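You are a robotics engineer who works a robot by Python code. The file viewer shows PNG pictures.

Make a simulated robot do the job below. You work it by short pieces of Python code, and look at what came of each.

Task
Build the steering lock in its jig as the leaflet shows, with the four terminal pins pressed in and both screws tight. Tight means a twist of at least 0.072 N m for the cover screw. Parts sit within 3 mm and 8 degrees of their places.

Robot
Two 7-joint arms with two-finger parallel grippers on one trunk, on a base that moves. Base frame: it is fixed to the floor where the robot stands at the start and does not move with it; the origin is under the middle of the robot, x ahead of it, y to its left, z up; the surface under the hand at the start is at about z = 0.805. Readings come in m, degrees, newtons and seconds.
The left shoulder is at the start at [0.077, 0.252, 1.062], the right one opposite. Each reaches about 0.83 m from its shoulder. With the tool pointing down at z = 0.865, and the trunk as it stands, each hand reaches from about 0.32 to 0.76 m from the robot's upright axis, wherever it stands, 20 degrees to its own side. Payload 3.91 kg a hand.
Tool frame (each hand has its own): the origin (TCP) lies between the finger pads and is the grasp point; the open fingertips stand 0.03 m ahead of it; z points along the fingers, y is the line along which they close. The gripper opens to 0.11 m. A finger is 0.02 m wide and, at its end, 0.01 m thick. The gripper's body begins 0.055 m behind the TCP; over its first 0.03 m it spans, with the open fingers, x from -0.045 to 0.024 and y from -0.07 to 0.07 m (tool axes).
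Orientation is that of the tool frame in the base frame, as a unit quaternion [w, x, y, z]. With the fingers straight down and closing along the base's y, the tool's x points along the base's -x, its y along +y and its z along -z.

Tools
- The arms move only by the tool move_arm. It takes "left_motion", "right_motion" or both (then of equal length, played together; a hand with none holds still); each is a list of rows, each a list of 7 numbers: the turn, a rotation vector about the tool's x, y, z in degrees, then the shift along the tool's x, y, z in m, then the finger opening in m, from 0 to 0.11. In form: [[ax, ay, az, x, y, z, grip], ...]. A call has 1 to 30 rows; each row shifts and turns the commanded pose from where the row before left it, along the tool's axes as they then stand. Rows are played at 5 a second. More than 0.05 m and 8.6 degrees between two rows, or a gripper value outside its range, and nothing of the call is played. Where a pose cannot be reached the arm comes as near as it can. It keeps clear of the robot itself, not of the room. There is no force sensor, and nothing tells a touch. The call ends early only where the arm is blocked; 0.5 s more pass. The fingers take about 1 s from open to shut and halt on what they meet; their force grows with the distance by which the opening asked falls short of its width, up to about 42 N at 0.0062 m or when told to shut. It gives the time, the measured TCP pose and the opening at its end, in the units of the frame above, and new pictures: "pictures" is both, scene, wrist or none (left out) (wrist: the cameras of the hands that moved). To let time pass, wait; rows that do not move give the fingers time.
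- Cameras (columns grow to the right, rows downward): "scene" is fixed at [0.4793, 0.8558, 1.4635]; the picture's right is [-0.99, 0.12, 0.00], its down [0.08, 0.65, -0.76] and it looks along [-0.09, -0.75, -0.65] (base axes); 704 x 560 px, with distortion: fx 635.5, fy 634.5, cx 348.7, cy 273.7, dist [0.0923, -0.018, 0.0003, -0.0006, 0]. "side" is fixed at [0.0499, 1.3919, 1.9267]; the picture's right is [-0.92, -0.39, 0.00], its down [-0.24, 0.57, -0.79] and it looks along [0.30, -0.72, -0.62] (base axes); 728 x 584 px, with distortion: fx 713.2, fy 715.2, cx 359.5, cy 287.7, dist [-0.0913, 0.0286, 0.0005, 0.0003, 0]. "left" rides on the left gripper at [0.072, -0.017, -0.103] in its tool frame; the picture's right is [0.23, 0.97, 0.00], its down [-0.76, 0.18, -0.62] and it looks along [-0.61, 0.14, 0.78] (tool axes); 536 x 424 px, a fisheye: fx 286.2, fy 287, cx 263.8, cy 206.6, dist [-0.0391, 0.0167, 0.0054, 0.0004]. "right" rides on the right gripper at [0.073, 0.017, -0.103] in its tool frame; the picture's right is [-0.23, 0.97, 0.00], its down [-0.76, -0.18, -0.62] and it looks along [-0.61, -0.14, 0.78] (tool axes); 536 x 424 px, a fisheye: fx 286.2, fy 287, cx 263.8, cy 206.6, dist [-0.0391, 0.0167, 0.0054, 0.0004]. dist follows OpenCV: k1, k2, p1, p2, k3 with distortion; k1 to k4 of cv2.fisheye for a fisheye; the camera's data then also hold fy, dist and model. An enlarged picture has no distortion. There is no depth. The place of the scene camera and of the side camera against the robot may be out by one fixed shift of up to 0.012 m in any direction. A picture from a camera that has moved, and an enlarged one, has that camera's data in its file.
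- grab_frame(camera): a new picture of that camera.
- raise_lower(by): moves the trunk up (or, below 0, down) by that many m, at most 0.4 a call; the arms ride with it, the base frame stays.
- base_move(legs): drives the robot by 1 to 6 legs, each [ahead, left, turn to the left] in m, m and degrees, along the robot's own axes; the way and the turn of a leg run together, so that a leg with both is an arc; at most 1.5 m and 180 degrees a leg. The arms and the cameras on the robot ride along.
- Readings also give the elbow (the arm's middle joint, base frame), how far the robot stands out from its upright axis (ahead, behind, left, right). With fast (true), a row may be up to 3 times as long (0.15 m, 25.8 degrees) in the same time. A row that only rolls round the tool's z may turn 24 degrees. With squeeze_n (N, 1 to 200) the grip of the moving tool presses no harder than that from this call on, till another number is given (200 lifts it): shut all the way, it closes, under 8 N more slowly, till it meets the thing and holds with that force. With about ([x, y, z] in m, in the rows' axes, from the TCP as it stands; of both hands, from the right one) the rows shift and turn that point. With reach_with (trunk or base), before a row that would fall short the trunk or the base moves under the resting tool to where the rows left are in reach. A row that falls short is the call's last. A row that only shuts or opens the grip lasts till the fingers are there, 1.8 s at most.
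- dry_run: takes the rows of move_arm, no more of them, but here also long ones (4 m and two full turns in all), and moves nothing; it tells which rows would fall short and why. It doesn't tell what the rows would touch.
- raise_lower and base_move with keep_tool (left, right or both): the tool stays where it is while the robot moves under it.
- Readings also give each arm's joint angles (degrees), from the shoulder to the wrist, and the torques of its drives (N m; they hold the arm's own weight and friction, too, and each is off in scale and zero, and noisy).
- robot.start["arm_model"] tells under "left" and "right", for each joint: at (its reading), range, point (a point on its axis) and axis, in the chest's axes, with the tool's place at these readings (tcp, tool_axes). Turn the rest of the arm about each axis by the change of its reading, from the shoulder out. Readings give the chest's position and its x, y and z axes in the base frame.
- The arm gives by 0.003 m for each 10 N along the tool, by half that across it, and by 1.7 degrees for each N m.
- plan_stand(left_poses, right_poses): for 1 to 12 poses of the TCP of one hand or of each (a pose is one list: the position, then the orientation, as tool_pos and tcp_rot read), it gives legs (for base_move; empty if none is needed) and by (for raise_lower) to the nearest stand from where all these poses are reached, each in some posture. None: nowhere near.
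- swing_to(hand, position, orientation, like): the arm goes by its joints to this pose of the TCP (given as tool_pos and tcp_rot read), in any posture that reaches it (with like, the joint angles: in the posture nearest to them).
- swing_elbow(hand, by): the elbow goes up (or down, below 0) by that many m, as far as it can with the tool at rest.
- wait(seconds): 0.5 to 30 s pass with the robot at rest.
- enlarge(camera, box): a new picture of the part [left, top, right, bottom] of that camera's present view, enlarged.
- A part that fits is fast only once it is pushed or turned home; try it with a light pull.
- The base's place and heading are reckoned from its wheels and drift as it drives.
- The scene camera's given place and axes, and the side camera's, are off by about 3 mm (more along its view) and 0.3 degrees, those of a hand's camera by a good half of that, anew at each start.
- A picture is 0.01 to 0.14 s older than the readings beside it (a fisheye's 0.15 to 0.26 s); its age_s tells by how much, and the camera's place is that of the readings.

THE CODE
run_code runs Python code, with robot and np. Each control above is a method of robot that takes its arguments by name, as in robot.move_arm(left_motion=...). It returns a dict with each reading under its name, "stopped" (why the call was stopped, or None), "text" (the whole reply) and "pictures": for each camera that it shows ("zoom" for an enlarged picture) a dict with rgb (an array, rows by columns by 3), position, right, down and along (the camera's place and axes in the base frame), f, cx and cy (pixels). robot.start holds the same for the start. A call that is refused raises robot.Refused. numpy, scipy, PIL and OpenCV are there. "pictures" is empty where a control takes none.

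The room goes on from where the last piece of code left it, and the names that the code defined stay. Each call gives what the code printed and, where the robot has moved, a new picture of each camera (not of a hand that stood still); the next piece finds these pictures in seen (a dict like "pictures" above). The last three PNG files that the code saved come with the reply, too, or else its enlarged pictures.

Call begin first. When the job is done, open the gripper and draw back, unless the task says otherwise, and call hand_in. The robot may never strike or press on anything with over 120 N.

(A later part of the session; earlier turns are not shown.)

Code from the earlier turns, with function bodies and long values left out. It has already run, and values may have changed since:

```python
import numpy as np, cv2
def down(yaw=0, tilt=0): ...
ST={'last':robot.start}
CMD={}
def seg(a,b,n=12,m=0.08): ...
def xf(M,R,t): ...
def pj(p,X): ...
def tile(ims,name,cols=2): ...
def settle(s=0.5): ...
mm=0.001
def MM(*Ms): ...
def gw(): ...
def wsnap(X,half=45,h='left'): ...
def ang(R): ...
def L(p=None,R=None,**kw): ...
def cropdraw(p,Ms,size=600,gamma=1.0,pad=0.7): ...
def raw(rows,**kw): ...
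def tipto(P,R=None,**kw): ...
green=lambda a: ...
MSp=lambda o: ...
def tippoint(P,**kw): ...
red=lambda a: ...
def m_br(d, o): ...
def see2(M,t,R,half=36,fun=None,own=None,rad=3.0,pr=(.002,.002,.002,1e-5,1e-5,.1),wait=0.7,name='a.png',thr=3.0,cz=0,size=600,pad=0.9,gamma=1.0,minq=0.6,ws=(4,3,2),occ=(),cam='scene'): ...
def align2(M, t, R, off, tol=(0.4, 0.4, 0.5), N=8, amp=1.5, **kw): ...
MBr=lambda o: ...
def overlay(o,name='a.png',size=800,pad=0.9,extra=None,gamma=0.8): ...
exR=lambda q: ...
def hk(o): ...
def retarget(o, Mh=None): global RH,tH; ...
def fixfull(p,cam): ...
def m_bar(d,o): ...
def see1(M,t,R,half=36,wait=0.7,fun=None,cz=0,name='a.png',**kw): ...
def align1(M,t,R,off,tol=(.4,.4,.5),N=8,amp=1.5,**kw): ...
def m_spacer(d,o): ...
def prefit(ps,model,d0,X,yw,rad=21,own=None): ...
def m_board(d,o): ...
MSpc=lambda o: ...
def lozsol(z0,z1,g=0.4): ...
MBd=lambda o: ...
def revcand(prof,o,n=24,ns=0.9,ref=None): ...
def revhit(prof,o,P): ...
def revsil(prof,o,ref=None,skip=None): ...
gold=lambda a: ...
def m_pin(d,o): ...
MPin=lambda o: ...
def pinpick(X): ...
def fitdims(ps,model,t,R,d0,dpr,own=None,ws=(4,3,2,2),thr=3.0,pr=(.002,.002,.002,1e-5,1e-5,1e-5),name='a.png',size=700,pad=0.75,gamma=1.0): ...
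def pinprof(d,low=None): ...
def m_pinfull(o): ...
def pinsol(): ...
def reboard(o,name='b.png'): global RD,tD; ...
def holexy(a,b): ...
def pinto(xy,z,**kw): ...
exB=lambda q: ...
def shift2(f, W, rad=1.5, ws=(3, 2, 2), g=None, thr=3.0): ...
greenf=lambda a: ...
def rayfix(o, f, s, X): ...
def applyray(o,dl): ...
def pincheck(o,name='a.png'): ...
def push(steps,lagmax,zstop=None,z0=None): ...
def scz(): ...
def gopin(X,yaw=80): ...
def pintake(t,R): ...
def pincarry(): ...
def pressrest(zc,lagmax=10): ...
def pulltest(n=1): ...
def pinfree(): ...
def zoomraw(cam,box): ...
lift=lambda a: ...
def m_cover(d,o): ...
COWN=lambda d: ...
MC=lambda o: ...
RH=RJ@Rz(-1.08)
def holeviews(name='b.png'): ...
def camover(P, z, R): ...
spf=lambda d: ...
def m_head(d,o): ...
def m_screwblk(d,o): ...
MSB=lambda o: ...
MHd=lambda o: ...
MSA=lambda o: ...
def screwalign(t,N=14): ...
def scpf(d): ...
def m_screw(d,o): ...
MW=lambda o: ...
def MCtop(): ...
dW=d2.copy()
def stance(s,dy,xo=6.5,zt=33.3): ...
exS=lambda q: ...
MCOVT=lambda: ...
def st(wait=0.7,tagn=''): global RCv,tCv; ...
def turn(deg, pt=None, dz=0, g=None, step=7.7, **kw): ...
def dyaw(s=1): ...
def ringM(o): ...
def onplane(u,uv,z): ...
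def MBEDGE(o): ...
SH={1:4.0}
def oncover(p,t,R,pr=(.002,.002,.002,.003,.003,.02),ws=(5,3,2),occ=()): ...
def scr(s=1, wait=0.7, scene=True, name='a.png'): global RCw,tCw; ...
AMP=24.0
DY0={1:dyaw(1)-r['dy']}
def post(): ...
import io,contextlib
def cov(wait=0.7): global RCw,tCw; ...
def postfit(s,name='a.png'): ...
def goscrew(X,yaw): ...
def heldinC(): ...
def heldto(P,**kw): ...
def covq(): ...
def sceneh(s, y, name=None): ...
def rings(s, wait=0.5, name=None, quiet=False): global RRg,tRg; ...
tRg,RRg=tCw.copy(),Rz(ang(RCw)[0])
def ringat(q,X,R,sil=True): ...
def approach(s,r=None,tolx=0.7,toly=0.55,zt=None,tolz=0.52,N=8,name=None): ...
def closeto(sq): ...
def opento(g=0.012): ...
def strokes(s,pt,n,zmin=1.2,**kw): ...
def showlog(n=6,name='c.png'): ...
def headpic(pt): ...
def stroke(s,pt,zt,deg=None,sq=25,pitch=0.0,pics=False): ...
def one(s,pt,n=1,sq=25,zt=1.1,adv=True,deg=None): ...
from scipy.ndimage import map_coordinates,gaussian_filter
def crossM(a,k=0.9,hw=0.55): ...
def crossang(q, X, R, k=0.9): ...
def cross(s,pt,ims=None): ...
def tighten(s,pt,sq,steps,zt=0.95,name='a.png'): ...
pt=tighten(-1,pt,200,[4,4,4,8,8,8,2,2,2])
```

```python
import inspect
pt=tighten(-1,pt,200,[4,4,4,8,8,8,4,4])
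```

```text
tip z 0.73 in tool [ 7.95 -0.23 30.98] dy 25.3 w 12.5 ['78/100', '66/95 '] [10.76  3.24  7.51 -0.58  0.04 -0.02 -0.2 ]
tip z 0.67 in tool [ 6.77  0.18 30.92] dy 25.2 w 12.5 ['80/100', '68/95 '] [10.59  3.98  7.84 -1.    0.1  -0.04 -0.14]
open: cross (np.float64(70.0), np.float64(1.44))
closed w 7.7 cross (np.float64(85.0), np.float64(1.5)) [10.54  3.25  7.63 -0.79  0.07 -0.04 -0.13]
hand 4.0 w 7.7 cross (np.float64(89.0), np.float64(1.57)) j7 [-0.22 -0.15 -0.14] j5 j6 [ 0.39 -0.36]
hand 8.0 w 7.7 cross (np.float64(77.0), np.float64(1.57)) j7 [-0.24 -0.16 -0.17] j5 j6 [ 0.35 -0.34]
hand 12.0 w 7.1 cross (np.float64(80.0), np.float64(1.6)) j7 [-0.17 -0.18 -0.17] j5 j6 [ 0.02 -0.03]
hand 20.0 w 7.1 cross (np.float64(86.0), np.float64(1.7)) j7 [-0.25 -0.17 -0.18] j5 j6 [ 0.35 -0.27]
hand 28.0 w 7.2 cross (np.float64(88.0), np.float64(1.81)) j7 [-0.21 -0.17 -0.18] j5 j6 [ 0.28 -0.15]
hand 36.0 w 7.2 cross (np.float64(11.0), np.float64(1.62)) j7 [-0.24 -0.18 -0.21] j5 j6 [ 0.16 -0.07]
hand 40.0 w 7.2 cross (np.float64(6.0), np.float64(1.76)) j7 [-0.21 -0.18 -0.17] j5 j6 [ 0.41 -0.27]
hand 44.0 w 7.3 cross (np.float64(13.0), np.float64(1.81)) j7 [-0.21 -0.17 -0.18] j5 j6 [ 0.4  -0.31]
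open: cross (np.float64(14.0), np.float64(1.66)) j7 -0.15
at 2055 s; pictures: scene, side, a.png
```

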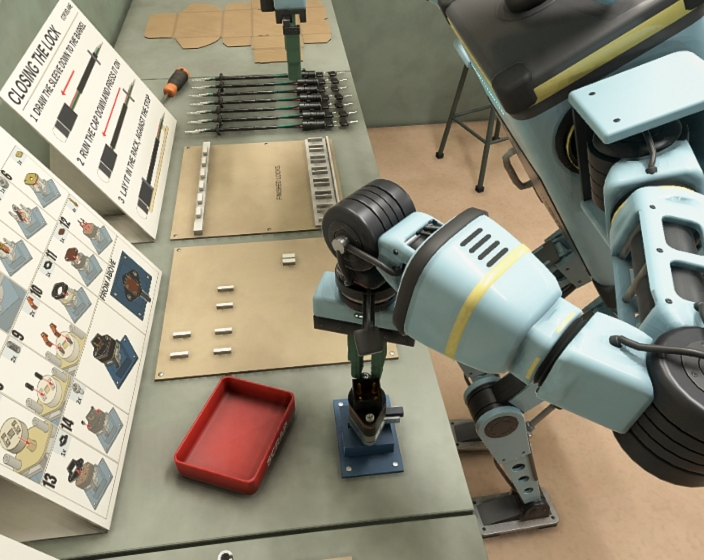

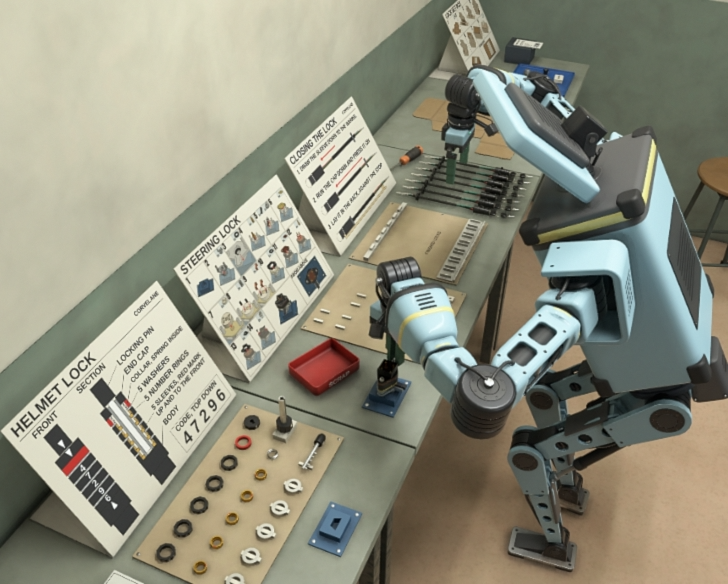

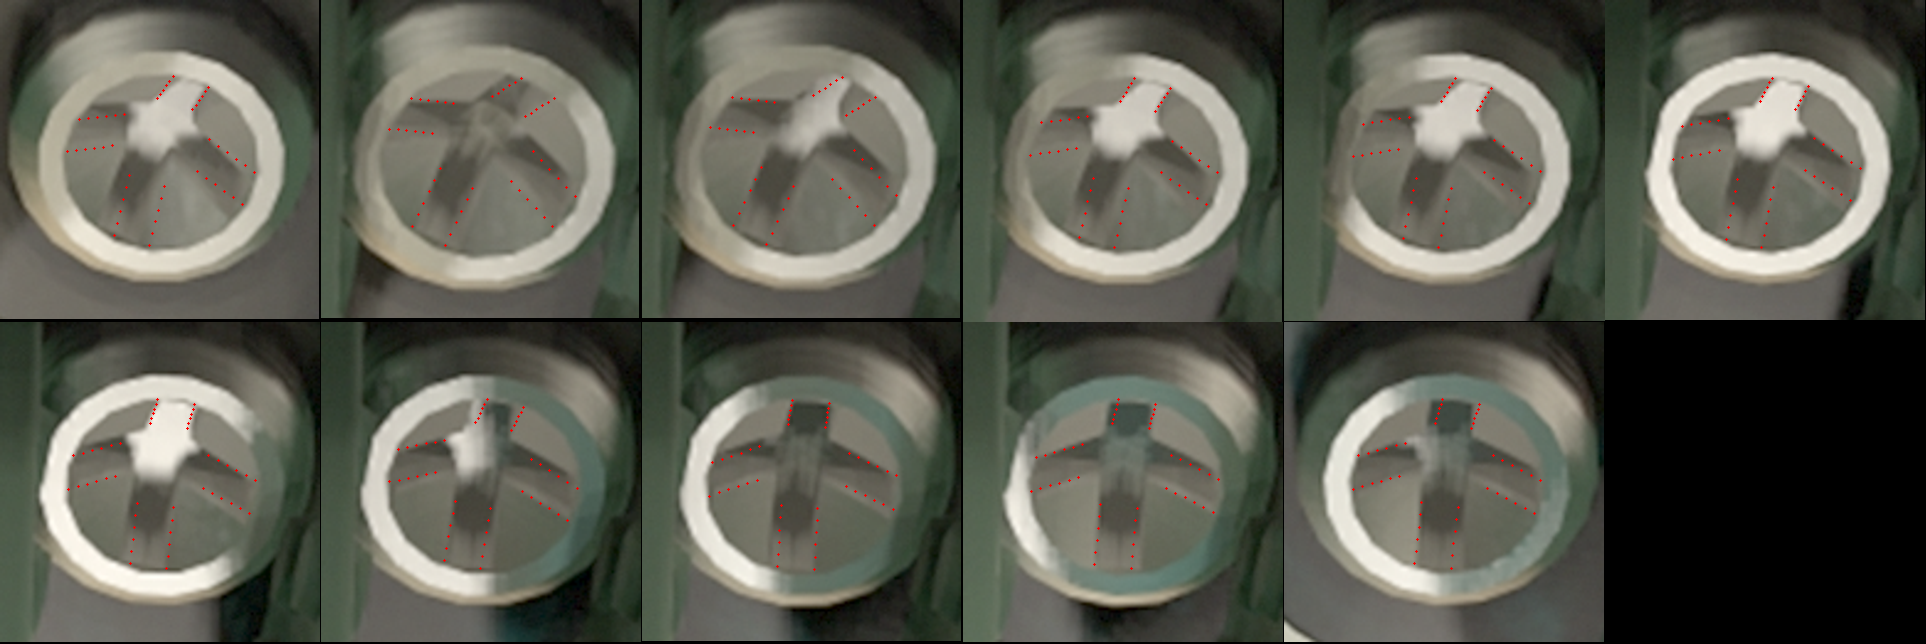

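```python
def baseline(s,pt,steps):
    turn(dyaw(s)-AMP-DY0[s],pt); out=[]
    for d in steps:
        turn(d,pt); T=[ST['last']['left_joint torques'][6]]
        for i in range(2): settle(0.5); T.append(ST['last']['left_joint torques'][6])
        out.append(T)
    out=np.array(out); print(out.T, out.mean(0).round(3)); return out
raw([(0,0,1)])
b0=baseline(-1,pt,[7.5]*6)
pt=tighten(-1,pt,200,[7.5]*6)
```

```text
[[-0.15 -0.16 -0.18 -0.15 -0.19 -0.16]
 [-0.14 -0.15 -0.13 -0.11 -0.1  -0.14]
 [-0.14 -0.13 -0.17 -0.13 -0.15 -0.16]] [-0.165 -0.128 -0.147]
tip z 1.98 in tool [ 6.84 -0.14 32.23] dy 25.8 w 12.7 ['79/100', '56/95 '] [10.46  3.59  7.55 -0.8   0.09 -0.04 -0.18]
tip z 0.92 in tool [ 6.91 -0.05 31.17] dy 25.7 w 12.7 ['77/100', '64/95 '] [10.72  4.39  7.62 -0.82  0.1  -0.04 -0.12]
open: cross (np.float64(6.0), np.float64(1.33))
closed w 7.2 cross (np.float64(6.0), np.float64(1.57)) [10.65  3.62  7.52 -0.62  0.09 -0.05 -0.14]
hand 7.5 w 7.2 cross (np.float64(5.0), np.float64(1.46)) j7 [-0.23 -0.12 -0.19] j5 j6 [-0.21  0.05]
hand 15.0 w 7.2 cross (np.float64(8.0), np.float64(1.29)) j7 [-0.22 -0.17 -0.16] j5 j6 [ 0.18 -0.25]
hand 22.5 w 7.2 cross (np.float64(12.0), np.float64(1.32)) j7 [-0.27 -0.19 -0.18] j5 j6 [0.19 0.14]
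hand 30.0 w 7.2 cross (np.float64(30.0), np.float64(1.35)) j7 [-0.26 -0.15 -0.11] j5 j6 [ 0.31 -0.21]
hand 37.5 w 7.2 cross (np.float64(27.0), np.float64(1.53)) j7 [-0.26 -0.17 -0.18] j5 j6 [ 0.32 -0.28]
hand 45.0 w 7.3 cross (np.float64(39.0), np.float64(1.67)) j7 [-0.21 -0.21 -0.16] j5 j6 [ 0.39 -0.21]
open: cross (np.float64(38.0), np.float64(1.67)) j7 -0.15
at 2082 s; pictures: scene, side, a.png
```

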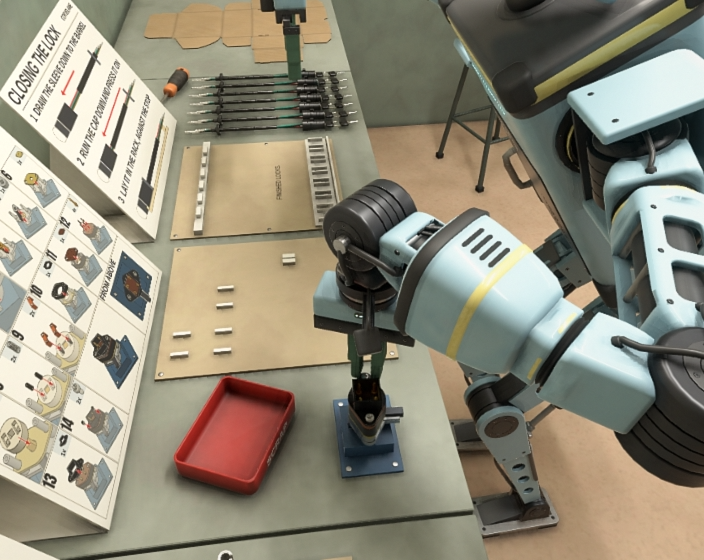

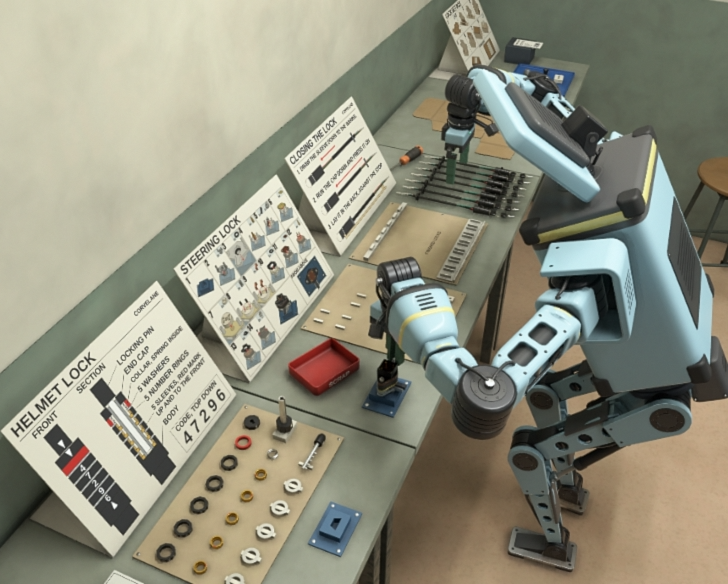

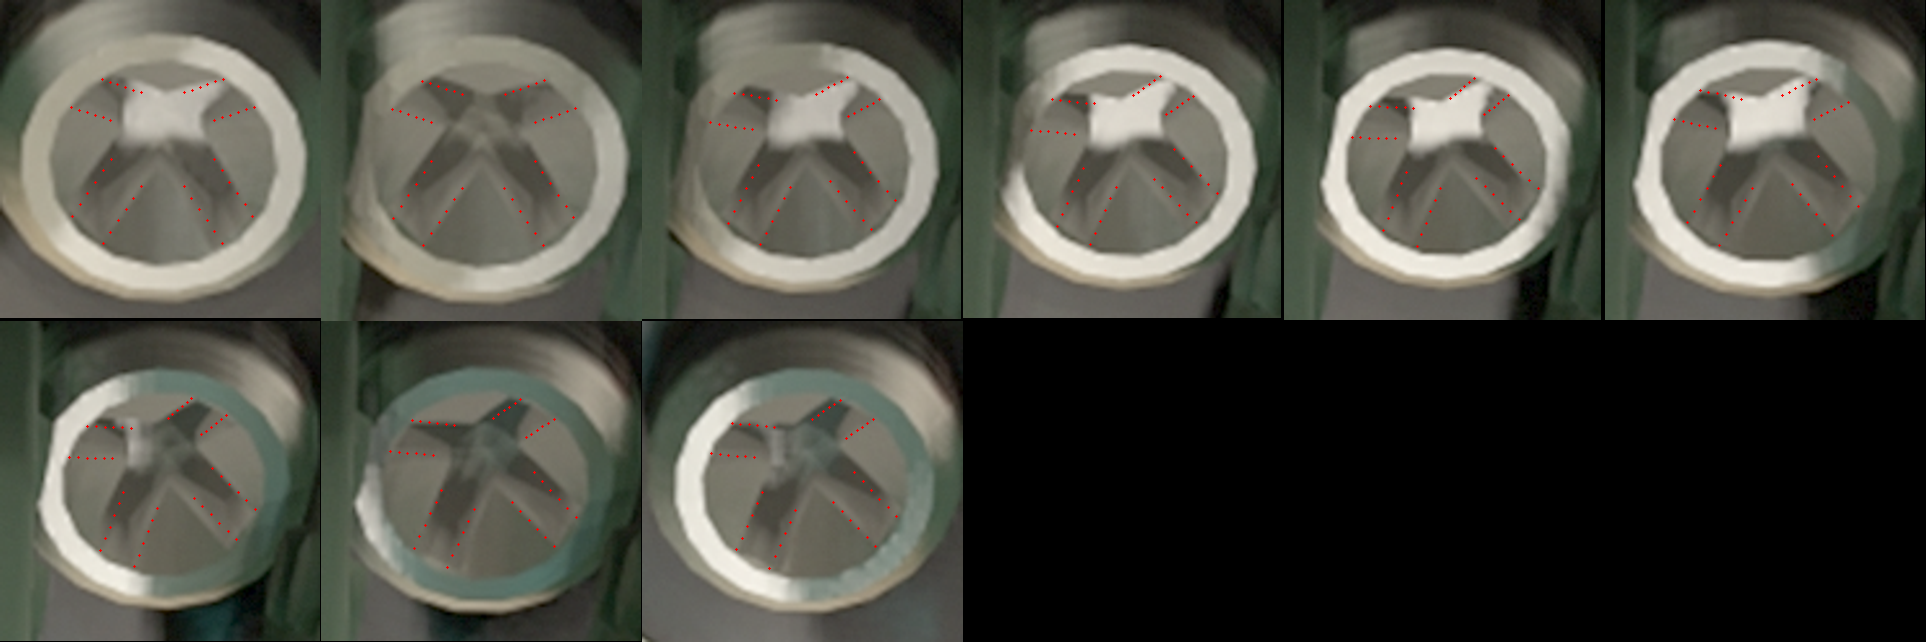

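```python
def slowrun(pt,n=8,deg=4,step=0.5):
    out=[]
    for i in range(n):
        t0=ST['last']['time'] if 'time' in ST['last'] else None
        turn(deg,pt,step=step); out.append(ST['last']['left_joint torques'])
    return np.array(out)
print([k for k in ST['last'].keys()])
raw([(0,0,1)])
turn(dyaw(-1)-AMP-DY0[-1],pt)
F0=slowrun(pt,10,4.5,0.75); print('free j7',F0[:,6],F0[:,6].mean().round(3)); print(ST['last']['text'][:200])
```

```text
['stopped', 'text', 't', 'left_tool_pos', 'left_tcp_rot', 'left_grip_width', 'left_joint angles', 'left_joint torques', 'left_elbow', 'right_tool_pos', 'right_tcp_rot', 'right_grip_width', 'right_joint angles', 'right_joint torques', 'right_elbow', 'trunk travel left (down, up)', 'robot x, y, heading', 'stands out', 'chest position', 'chest axes', 'pictures']
free j7 [-0.19 -0.14 -0.16 -0.18 -0.18 -0.16 -0.19 -0.15 -0.15 -0.19] -0.169
t: 2099.2
left_tool_pos: [0.4027, 0.3656, 0.903]
left_tcp_rot: [0.0, 0.832, 0.556, 0.001]
left_grip_width: 0.0122
left_joint angles: [101.2, 76.9, -62.5, 125.7, 90.4, -98.6, -64.8]
left_joint torques:
at 2099 s; pictures: scene, side
```

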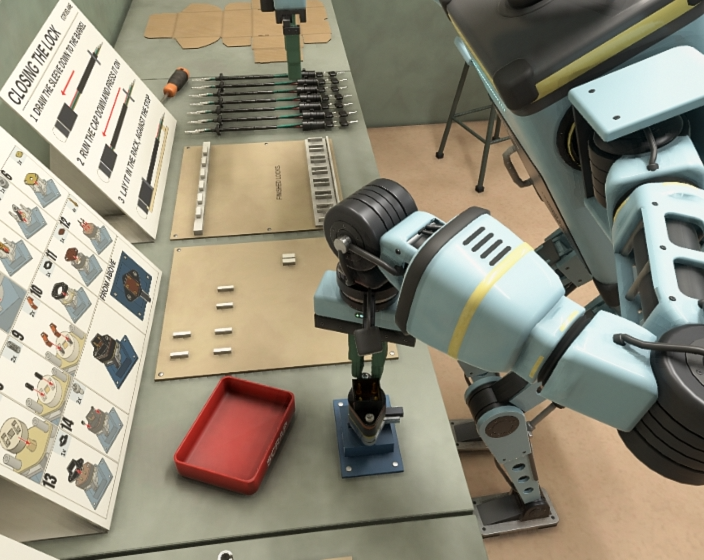

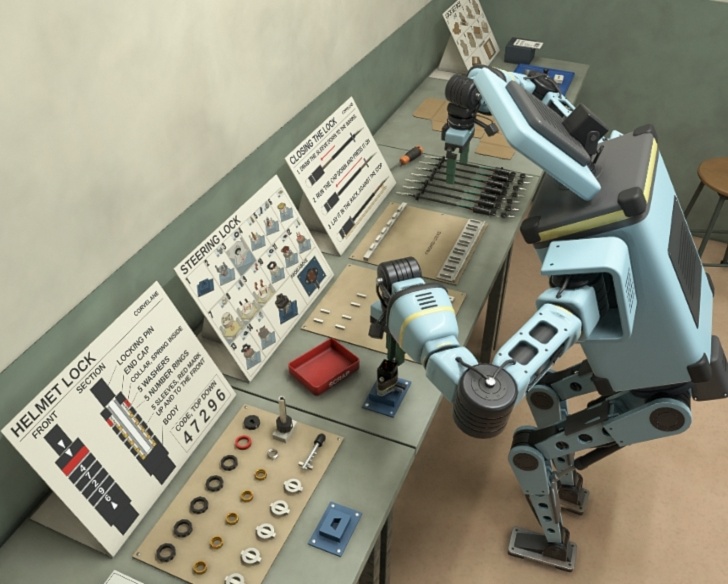

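```python
def slowtight(s,pt,sq=200,n=10,deg=4.5,step=0.75,zt=0.95,name='a.png'):
    turn(dyaw(s)-AMP-DY0[s],pt); r,ok=approach(s,zt=zt,tolz=0.45,toly=0.4,tolx=0.6,N=12); pt=r['intool']*mm; ims=[]
    print('open: cross',cross(s,pt,ims)); closeto(sq); settle(0.5)
    print('closed w %.1f cross'%(gw()*1000),cross(s,pt,ims)); T=[]; W=[]; ts=[]
    for i in range(n):
        t0=ST['last']['t']; turn(deg,pt,step=step); T.append(ST['last']['left_joint torques']); W.append(round(gw()*1000,1)); ts.append(round(ST['last']['t']-t0,2))
        if i==n//2-1: settle(0.5); print('mid cross',cross(s,pt,ims))
    T=np.array(T); print('j7',T[:,6],T[:,6].mean().round(3),'w',W,'dt',ts)
    settle(0.5); print('end cross',cross(s,pt,ims))
    opento(); settle(0.5); print('open: cross',cross(s,pt,ims)); tile(ims,name,6); return pt
pt=slowtight(-1,pt)
```

```text
tip z 1.96 in tool [ 6.89 -0.46 32.21] dy 25.9 w 12.2 ['73/100', '63/95 '] [10.92  4.43  7.46 -0.56  0.08 -0.02 -0.17]
tip z 0.96 in tool [ 6.93 -0.43 31.21] dy 25.8 w 12.2 ['77/100', '60/95 '] [10.61  5.08  7.56 -0.44  0.08 -0.05 -0.12]
tip z 0.95 in tool [ 5.95  0.94 31.2 ] dy 25.8 w 12.2 ['72/100', '63/95 '] [10.55  4.44  7.59 -0.72  0.09 -0.02 -0.16]
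tip z 0.97 in tool [ 6.44  0.05 31.22] dy 25.8 w 12.2 ['76/100', '61/95 '] [10.58  4.63  7.63 -0.58  0.07 -0.03 -0.13]
open: cross (np.float64(40.0), np.float64(1.56))
closed w 7.2 cross (np.float64(40.0), np.float64(1.73))
mid cross (np.float64(56.0), np.float64(1.5))
j7 [-0.27 -0.27 -0.24 -0.28 -0.25 -0.26 -0.26 -0.21 -0.2  -0.19] -0.243 w [7.2, 7.2, 7.2, 7.2, 7.1, 7.4, 7.4, 7.0, 7.2, 7.1] dt [1.4, 1.4, 1.6, 1.6, 1.4, 1.4, 1.4, 1.4, 1.4, 1.5]
end cross (np.float64(76.0), np.float64(1.42))
open: cross (np.float64(63.0), np.float64(1.28))
at 2122 s; pictures: scene, side, a.png
```

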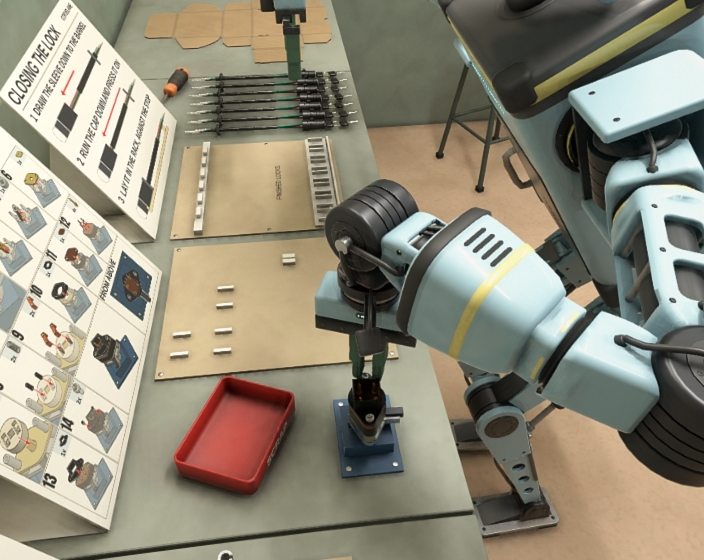

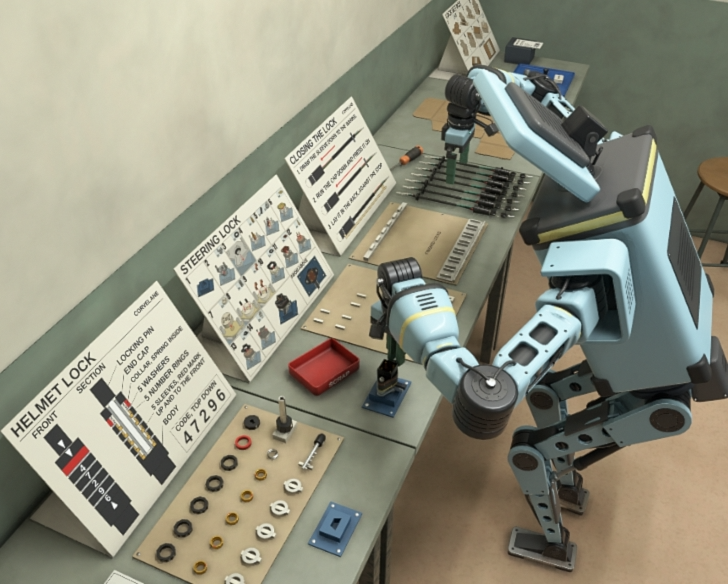

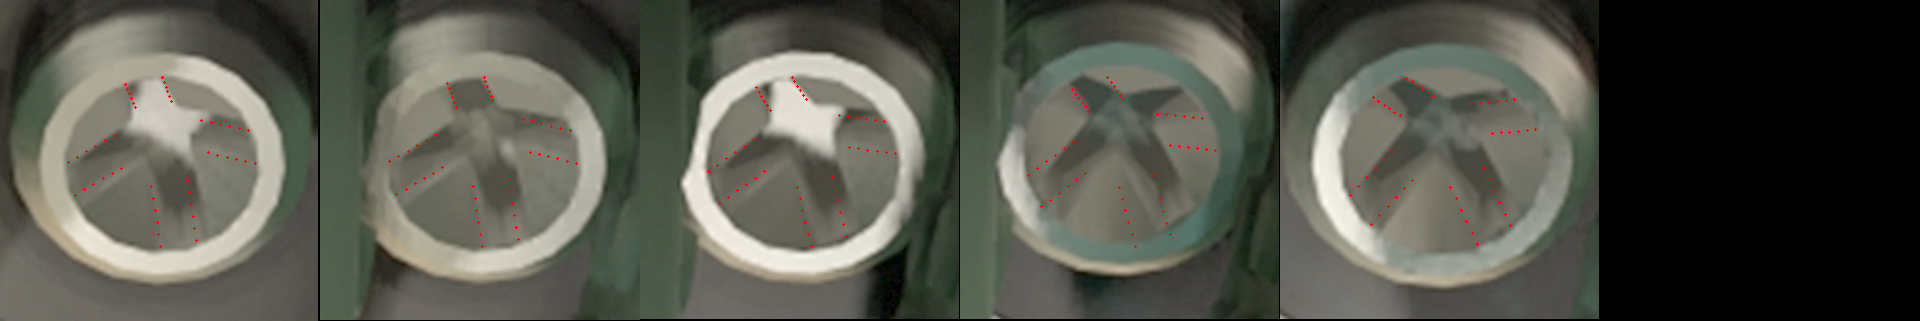

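```python
TL=[]
def slowtight(s,pt,sq=200,n=10,deg=4.5,step=0.75,zt=0.95,name='a.png',F=None):
    turn(dyaw(s)-AMP-DY0[s],pt); r,ok=approach(s,zt=zt,tolz=0.45,toly=0.4,tolx=0.6,N=12); pt=r['intool']*mm; ims=[]
    c0=cross(s,pt,ims); closeto(sq); settle(0.5)
    print('open: cross',c0,'closed w %.1f cross'%(gw()*1000),cross(s,pt,ims)); T=[]; W=[]
    for i in range(n):
        turn(deg,pt,step=step); T.append(ST['last']['left_joint torques']); W.append(round(gw()*1000,1))
        if i==n//2-1: settle(0.5); print('mid cross',cross(s,pt,ims))
    T=np.array(T); TL.append((s,sq,T)); print('w',W)
    D=T-(F[:n] if F is not None else 0)
    for j in (4,5,6): print('j%d'%(j+1),D[:,j].round(2),D[:,j].mean().round(3))
    settle(0.5); print('end cross',cross(s,pt,ims))
    opento(); settle(0.5); print('open: cross',cross(s,pt,ims)); tile(ims,name,6); return pt
print(F0[:,4:].T)
Fb=F0.copy(); Fb[:,6]=F0[:,6].mean()
pt=slowtight(-1,pt,sq=20,F=Fb)
```

```text
[[ 0.2   0.07  0.13  0.02 -0.02 -0.02  0.08  0.09  0.06  0.09]
 [-0.14 -0.04 -0.05  0.01 -0.09 -0.05 -0.06 -0.13 -0.07  0.01]
 [-0.19 -0.14 -0.16 -0.18 -0.18 -0.16 -0.19 -0.15 -0.15 -0.19]]
tip z 1.24 in tool [ 6.35  0.91 31.49] dy 25.8 w 12.3 ['72/100', '59/95 '] [10.19  3.17  7.74 -0.74  0.09 -0.03 -0.18]
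tip z 1.13 in tool [ 6.45  0.96 31.38] dy 25.6 w 12.3 ['76/100', '62/95 '] [10.93  3.57  7.52 -0.77  0.03 -0.01 -0.17]
tip z 1.15 in tool [ 6.89  0.05 31.4 ] dy 25.7 w 12.3 ['76/100', '60/95 '] [10.81  3.62  7.85 -0.59  0.09 -0.03 -0.14]
open: cross (np.float64(54.0), np.float64(1.78)) closed w 7.9 cross (np.float64(54.0), np.float64(1.65))
mid cross (np.float64(65.0), np.float64(1.74))
w [7.9, 7.8, 7.8, 7.8, 7.8, 7.8, 7.9, 7.9, 7.9, 7.9]
j5 [-0.25 -0.11 -0.35 -0.06  0.38  0.   -0.11 -0.08 -0.07 -0.11] -0.076
j6 [ 0.22 -0.02 -0.01 -0.09  0.22 -0.08  0.08  0.18 -0.01  0.04] 0.053
j7 [-0.05 -0.04 -0.02 -0.08 -0.09 -0.05 -0.08 -0.04 -0.09 -0.04] -0.059
end cross (np.float64(59.0), np.float64(1.61))
open: cross (np.float64(59.0), np.float64(1.55))
at 2144 s; pictures: scene, side, a.png
```

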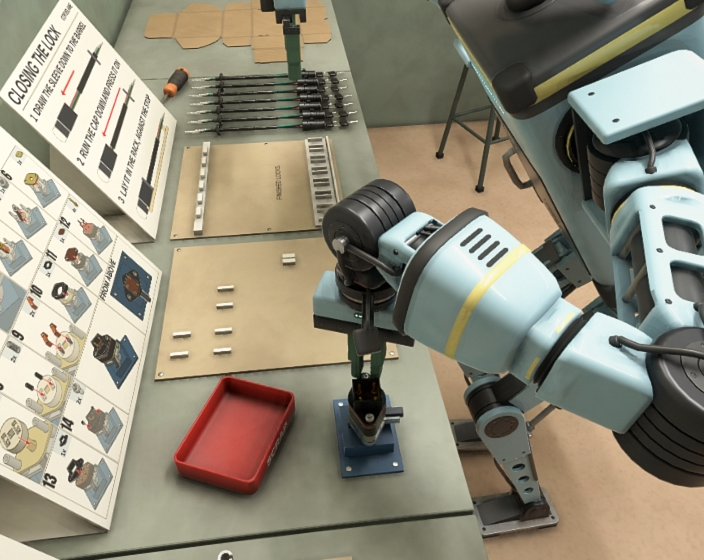

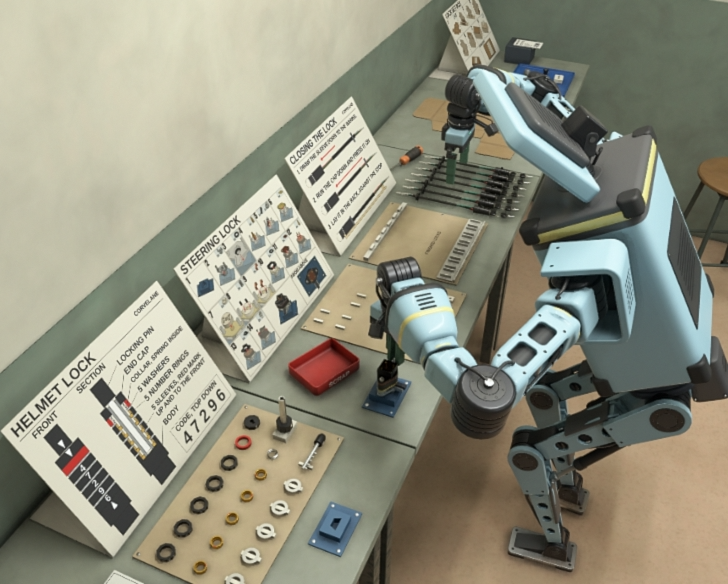

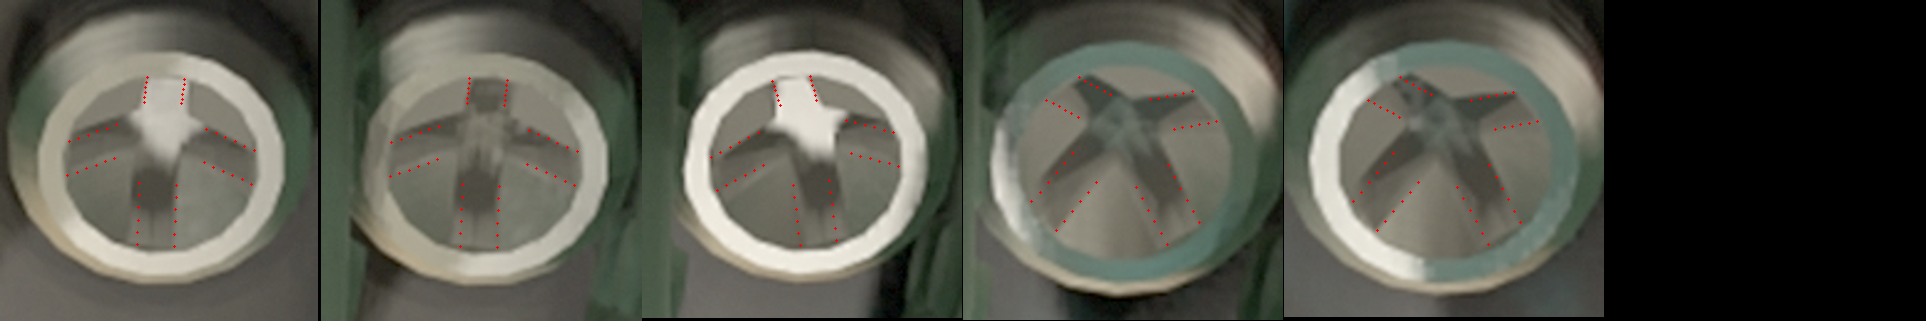

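```python
pt=slowtight(-1,pt,sq=30,F=Fb)
```

```text
tip z 1.05 in tool [ 6.76 -0.55 31.3 ] dy 25.6 w 11.8 ['75/100', '61/95 '] [10.9   3.46  7.36 -0.69  0.07 -0.02 -0.15]
tip z 1.10 in tool [ 6.86 -0.51 31.35] dy 25.6 w 11.8 ['76/100', '62/95 '] [10.62  4.    7.77 -0.77  0.08 -0.01 -0.15]
tip z 1.12 in tool [ 7.73 -0.02 31.37] dy 25.6 w 11.8 ['73/100', '61/95 '] [10.76  3.79  7.76 -0.68  0.05 -0.02 -0.16]
tip z 1.09 in tool [ 6.82 -0.51 31.34] dy 25.6 w 11.8 ['73/96 ', '62/95 '] [10.84  4.43  7.6  -0.34  0.09 -0.03 -0.1 ]
tip z 1.12 in tool [ 7.68 -0.   31.37] dy 25.6 w 11.8 ['75/100', '65/95 '] [10.84  3.8   7.67 -0.66  0.09 -0.02 -0.14]
tip z 1.06 in tool [ 6.8  -0.5  31.31] dy 25.6 w 11.8 ['75/96 ', '58/95 '] [10.81  4.34  7.56 -0.82  0.08 -0.04 -0.15]
tip z 1.08 in tool [ 6.78 -0.52 31.33] dy 25.6 w 11.8 ['81/100', '65/95 '] [10.7   4.02  7.6  -0.54  0.1   0.01 -0.16]
tip z 1.13 in tool [ 7.67 -0.01 31.38] dy 25.6 w 11.8 ['75/100', '63/95 '] [10.67  3.7   7.67 -0.53  0.11  0.   -0.13]
tip z 1.09 in tool [ 6.25  0.38 31.34] dy 25.6 w 11.8 ['72/96 ', '60/95 '] [10.75  4.15  7.72 -0.66  0.07 -0.02 -0.15]
tip z 1.10 in tool [ 6.68 -0.51 31.35] dy 25.6 w 11.8 ['73/96 ', '63/95 '] [10.56  3.67  7.38 -0.76  0.07 -0.02 -0.15]
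tip z 1.16 in tool [ 7.65 -0.03 31.41] dy 25.6 w 11.8 ['76/100', '60/95 '] [10.66  4.06  7.7  -0.65  0.08 -0.03 -0.13]
tip z 2.14 in tool [ 6.78 -0.59 32.39] dy 25.7 w 11.8 ['64/96 ', '58/95 '] [10.59  4.31  7.66 -0.7   0.04 -0.01 -0.17]
open: cross (np.float64(59.0), np.float64(1.61)) closed w 7.8 cross (np.float64(58.0), np.float64(1.65))
mid cross (np.float64(67.0), np.float64(1.83))
w [7.5, 7.5, 7.5, 7.4, 7.4, 7.5, 7.6, 7.6, 7.5, 7.5]
j5 [-0.27 -0.21 -0.15 -0.03 -0.02  0.07  0.13 -0.11 -0.03 -0.06] -0.068
j6 [ 0.07 -0.01 -0.02 -0.04  0.07 -0.03  0.18  0.11 -0.01 -0.17] 0.015
j7 [-0.07 -0.06 -0.06 -0.08 -0.05 -0.05 -0.07 -0.09 -0.06 -0.08] -0.068
end cross (np.float64(64.0), np.float64(1.59))
open: cross (np.float64(65.0), np.float64(1.53))
at 2174 s; pictures: scene, side, a.png
```

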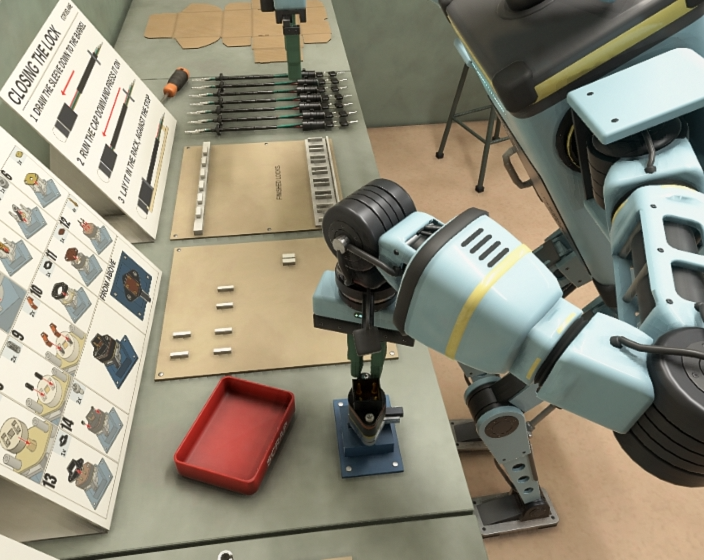

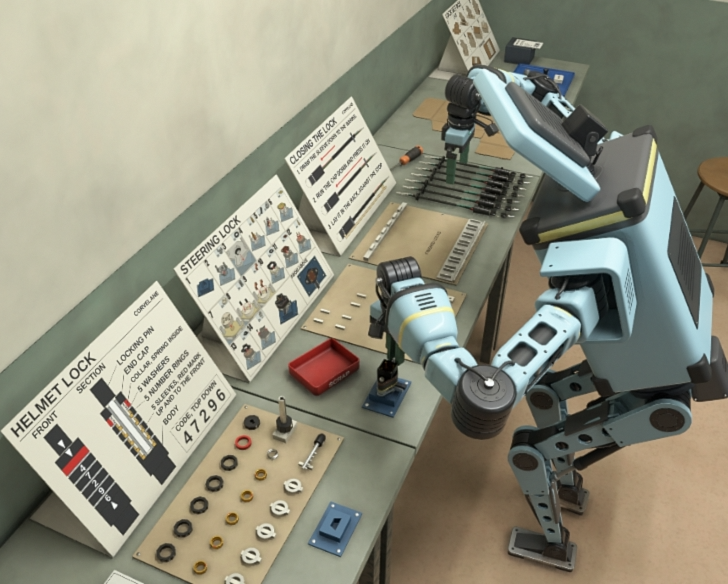

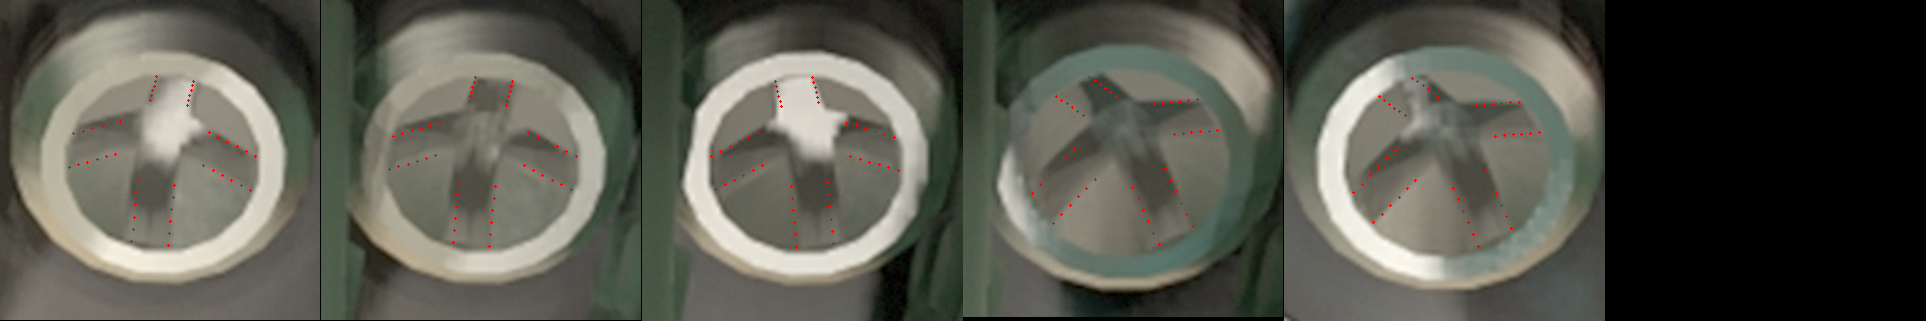

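```python
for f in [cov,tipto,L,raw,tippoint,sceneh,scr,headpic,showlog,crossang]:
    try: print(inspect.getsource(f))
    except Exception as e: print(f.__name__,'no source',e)
raw([(0,0,10),(0,0,10),(0,0,10)])
print(CMD['left'][0], ang(CMD['left'][1]@down(0).T), ST['last']['left_joint angles'], tRg, ang(RRg), ang(RH))
```

```text
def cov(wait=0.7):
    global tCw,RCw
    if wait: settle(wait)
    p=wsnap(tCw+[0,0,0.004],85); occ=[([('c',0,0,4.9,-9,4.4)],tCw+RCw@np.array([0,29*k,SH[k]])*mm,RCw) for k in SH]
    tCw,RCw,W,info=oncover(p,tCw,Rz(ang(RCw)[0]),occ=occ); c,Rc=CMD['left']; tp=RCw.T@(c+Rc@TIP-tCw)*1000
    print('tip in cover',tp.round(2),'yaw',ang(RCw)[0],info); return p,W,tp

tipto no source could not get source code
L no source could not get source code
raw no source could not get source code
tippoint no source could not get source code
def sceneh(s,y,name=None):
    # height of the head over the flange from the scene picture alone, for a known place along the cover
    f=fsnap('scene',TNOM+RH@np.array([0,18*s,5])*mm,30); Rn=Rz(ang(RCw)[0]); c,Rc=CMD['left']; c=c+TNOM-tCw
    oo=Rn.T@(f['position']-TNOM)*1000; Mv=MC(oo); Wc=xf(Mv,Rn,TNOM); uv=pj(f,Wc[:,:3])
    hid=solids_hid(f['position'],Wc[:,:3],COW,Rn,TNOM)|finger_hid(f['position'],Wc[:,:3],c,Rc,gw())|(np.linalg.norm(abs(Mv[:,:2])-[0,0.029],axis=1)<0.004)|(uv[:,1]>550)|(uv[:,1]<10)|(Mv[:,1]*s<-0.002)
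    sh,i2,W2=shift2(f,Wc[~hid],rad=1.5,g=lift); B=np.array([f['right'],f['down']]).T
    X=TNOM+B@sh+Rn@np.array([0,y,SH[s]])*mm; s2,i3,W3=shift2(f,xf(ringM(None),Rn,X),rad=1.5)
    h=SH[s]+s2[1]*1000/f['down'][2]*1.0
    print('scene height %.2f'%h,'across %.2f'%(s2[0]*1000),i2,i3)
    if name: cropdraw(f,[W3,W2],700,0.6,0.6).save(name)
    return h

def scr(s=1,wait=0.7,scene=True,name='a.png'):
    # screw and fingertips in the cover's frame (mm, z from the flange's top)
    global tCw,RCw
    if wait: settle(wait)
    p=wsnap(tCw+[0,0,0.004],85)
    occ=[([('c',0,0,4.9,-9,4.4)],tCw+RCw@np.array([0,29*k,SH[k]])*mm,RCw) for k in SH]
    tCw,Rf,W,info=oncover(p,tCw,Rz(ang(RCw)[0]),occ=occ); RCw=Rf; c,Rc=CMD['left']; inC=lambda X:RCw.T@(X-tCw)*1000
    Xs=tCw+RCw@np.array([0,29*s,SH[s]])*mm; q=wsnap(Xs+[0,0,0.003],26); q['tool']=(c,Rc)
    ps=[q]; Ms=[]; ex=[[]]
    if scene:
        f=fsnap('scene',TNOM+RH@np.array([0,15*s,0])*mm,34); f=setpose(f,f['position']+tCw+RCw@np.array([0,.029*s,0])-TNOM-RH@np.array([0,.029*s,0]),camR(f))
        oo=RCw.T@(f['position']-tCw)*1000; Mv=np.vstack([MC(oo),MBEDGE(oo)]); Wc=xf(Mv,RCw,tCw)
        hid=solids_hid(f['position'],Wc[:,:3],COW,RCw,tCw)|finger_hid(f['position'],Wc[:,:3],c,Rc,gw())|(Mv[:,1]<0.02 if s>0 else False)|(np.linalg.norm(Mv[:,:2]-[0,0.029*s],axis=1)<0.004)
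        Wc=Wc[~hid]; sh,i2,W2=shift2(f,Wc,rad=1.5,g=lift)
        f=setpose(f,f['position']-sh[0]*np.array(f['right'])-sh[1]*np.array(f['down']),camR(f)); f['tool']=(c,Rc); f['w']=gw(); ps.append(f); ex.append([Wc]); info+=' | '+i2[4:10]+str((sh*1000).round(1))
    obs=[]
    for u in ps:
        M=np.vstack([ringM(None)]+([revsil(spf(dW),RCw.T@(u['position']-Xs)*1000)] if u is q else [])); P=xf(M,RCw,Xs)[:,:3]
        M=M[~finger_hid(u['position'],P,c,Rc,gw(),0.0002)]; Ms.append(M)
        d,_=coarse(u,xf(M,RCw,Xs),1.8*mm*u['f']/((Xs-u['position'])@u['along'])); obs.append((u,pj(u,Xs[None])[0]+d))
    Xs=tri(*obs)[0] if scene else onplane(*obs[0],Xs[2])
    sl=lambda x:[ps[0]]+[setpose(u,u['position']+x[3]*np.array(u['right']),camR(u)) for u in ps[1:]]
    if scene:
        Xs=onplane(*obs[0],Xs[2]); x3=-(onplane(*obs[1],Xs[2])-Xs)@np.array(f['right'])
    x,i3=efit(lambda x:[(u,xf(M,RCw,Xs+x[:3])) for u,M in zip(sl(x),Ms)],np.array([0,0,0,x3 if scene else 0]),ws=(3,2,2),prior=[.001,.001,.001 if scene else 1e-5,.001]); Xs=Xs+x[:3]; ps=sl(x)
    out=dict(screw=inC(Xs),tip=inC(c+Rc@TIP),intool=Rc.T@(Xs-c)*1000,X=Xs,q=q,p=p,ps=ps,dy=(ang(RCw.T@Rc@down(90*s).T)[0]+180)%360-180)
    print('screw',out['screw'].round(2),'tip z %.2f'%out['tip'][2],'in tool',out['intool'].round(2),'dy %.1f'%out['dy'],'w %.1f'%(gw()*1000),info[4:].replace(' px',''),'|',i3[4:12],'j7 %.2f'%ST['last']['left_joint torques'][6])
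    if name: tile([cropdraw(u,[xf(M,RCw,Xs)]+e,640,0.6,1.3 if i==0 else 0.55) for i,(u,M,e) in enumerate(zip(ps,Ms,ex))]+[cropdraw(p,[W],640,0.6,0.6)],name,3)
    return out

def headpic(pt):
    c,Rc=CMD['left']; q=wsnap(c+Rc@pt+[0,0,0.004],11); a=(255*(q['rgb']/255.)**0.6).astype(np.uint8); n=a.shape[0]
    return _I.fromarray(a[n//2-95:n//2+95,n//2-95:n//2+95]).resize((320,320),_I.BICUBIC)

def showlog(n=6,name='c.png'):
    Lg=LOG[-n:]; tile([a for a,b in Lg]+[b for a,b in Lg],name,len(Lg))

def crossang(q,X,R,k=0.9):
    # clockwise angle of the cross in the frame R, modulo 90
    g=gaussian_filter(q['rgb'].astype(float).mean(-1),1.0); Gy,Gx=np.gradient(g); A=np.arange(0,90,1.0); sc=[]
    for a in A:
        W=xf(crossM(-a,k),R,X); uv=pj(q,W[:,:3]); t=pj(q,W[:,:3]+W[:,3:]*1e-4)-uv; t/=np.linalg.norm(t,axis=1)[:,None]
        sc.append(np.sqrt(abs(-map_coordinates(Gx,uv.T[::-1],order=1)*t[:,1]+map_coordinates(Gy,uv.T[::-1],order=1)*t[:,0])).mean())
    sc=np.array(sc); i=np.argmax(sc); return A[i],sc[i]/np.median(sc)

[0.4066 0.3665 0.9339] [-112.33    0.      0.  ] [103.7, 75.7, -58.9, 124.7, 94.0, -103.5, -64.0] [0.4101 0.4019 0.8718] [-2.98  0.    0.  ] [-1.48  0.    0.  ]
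at 2175 s; pictures: scene, left, side
```

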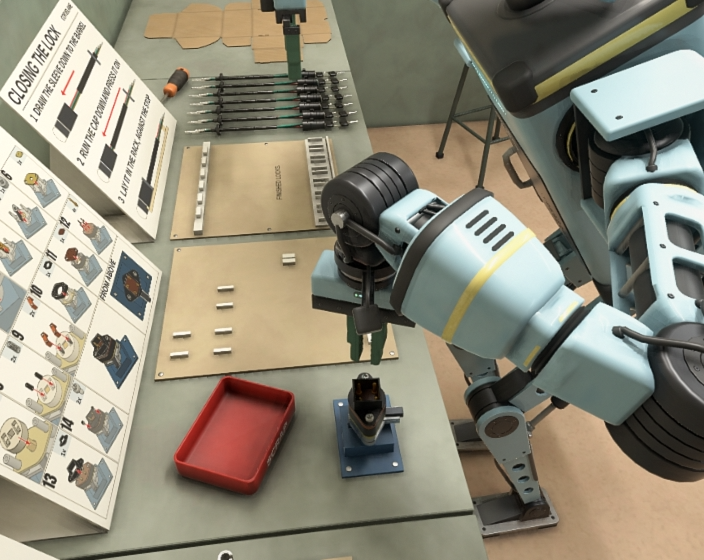

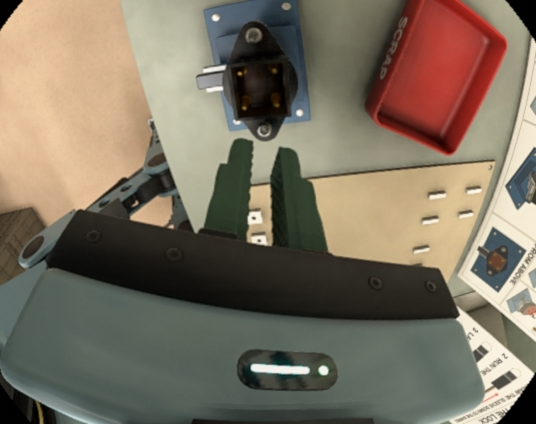

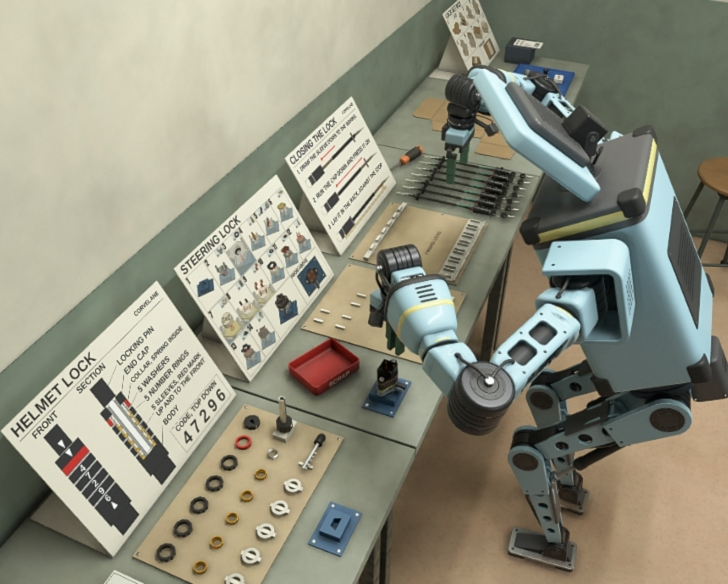

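```python
raw([(0,0,8)])
zc=CMD['left'][0][2]
L([tRg[0],tRg[1],zc],down(-45),quiet=True)
L([tRg[0],tRg[1]+0.018,zc],down(20),quiet=True)
P=tRg+RRg@np.array([0,36,0])*mm
L([P[0],P[1],zc],down(88))
print(ST['last']['left_joint angles'])
tCw,RCw=tRg.copy(),RRg.copy()
p,W,tp=cov(); cropdraw(p,[W],800,0.6,0.6).save('a.png')
```

```text
left t 2182.3 pos [0.4082 0.4356 0.9391] yaw/tilt/roll [87.89 -0.01  0.32] grip 0.0121 meas-cmd mm [-3.8 -2.3 -2.8] rot [ 0.01  0.32 -0.11]
[100.7, 82.6, -56.0, 117.0, 93.6, -103.0, 122.0]
tip in cover [-1.42 37.21 38.81] yaw -3.25 inl 127/148 med 0.39 px
at 2183 s; pictures: scene, left, side, a.png
```

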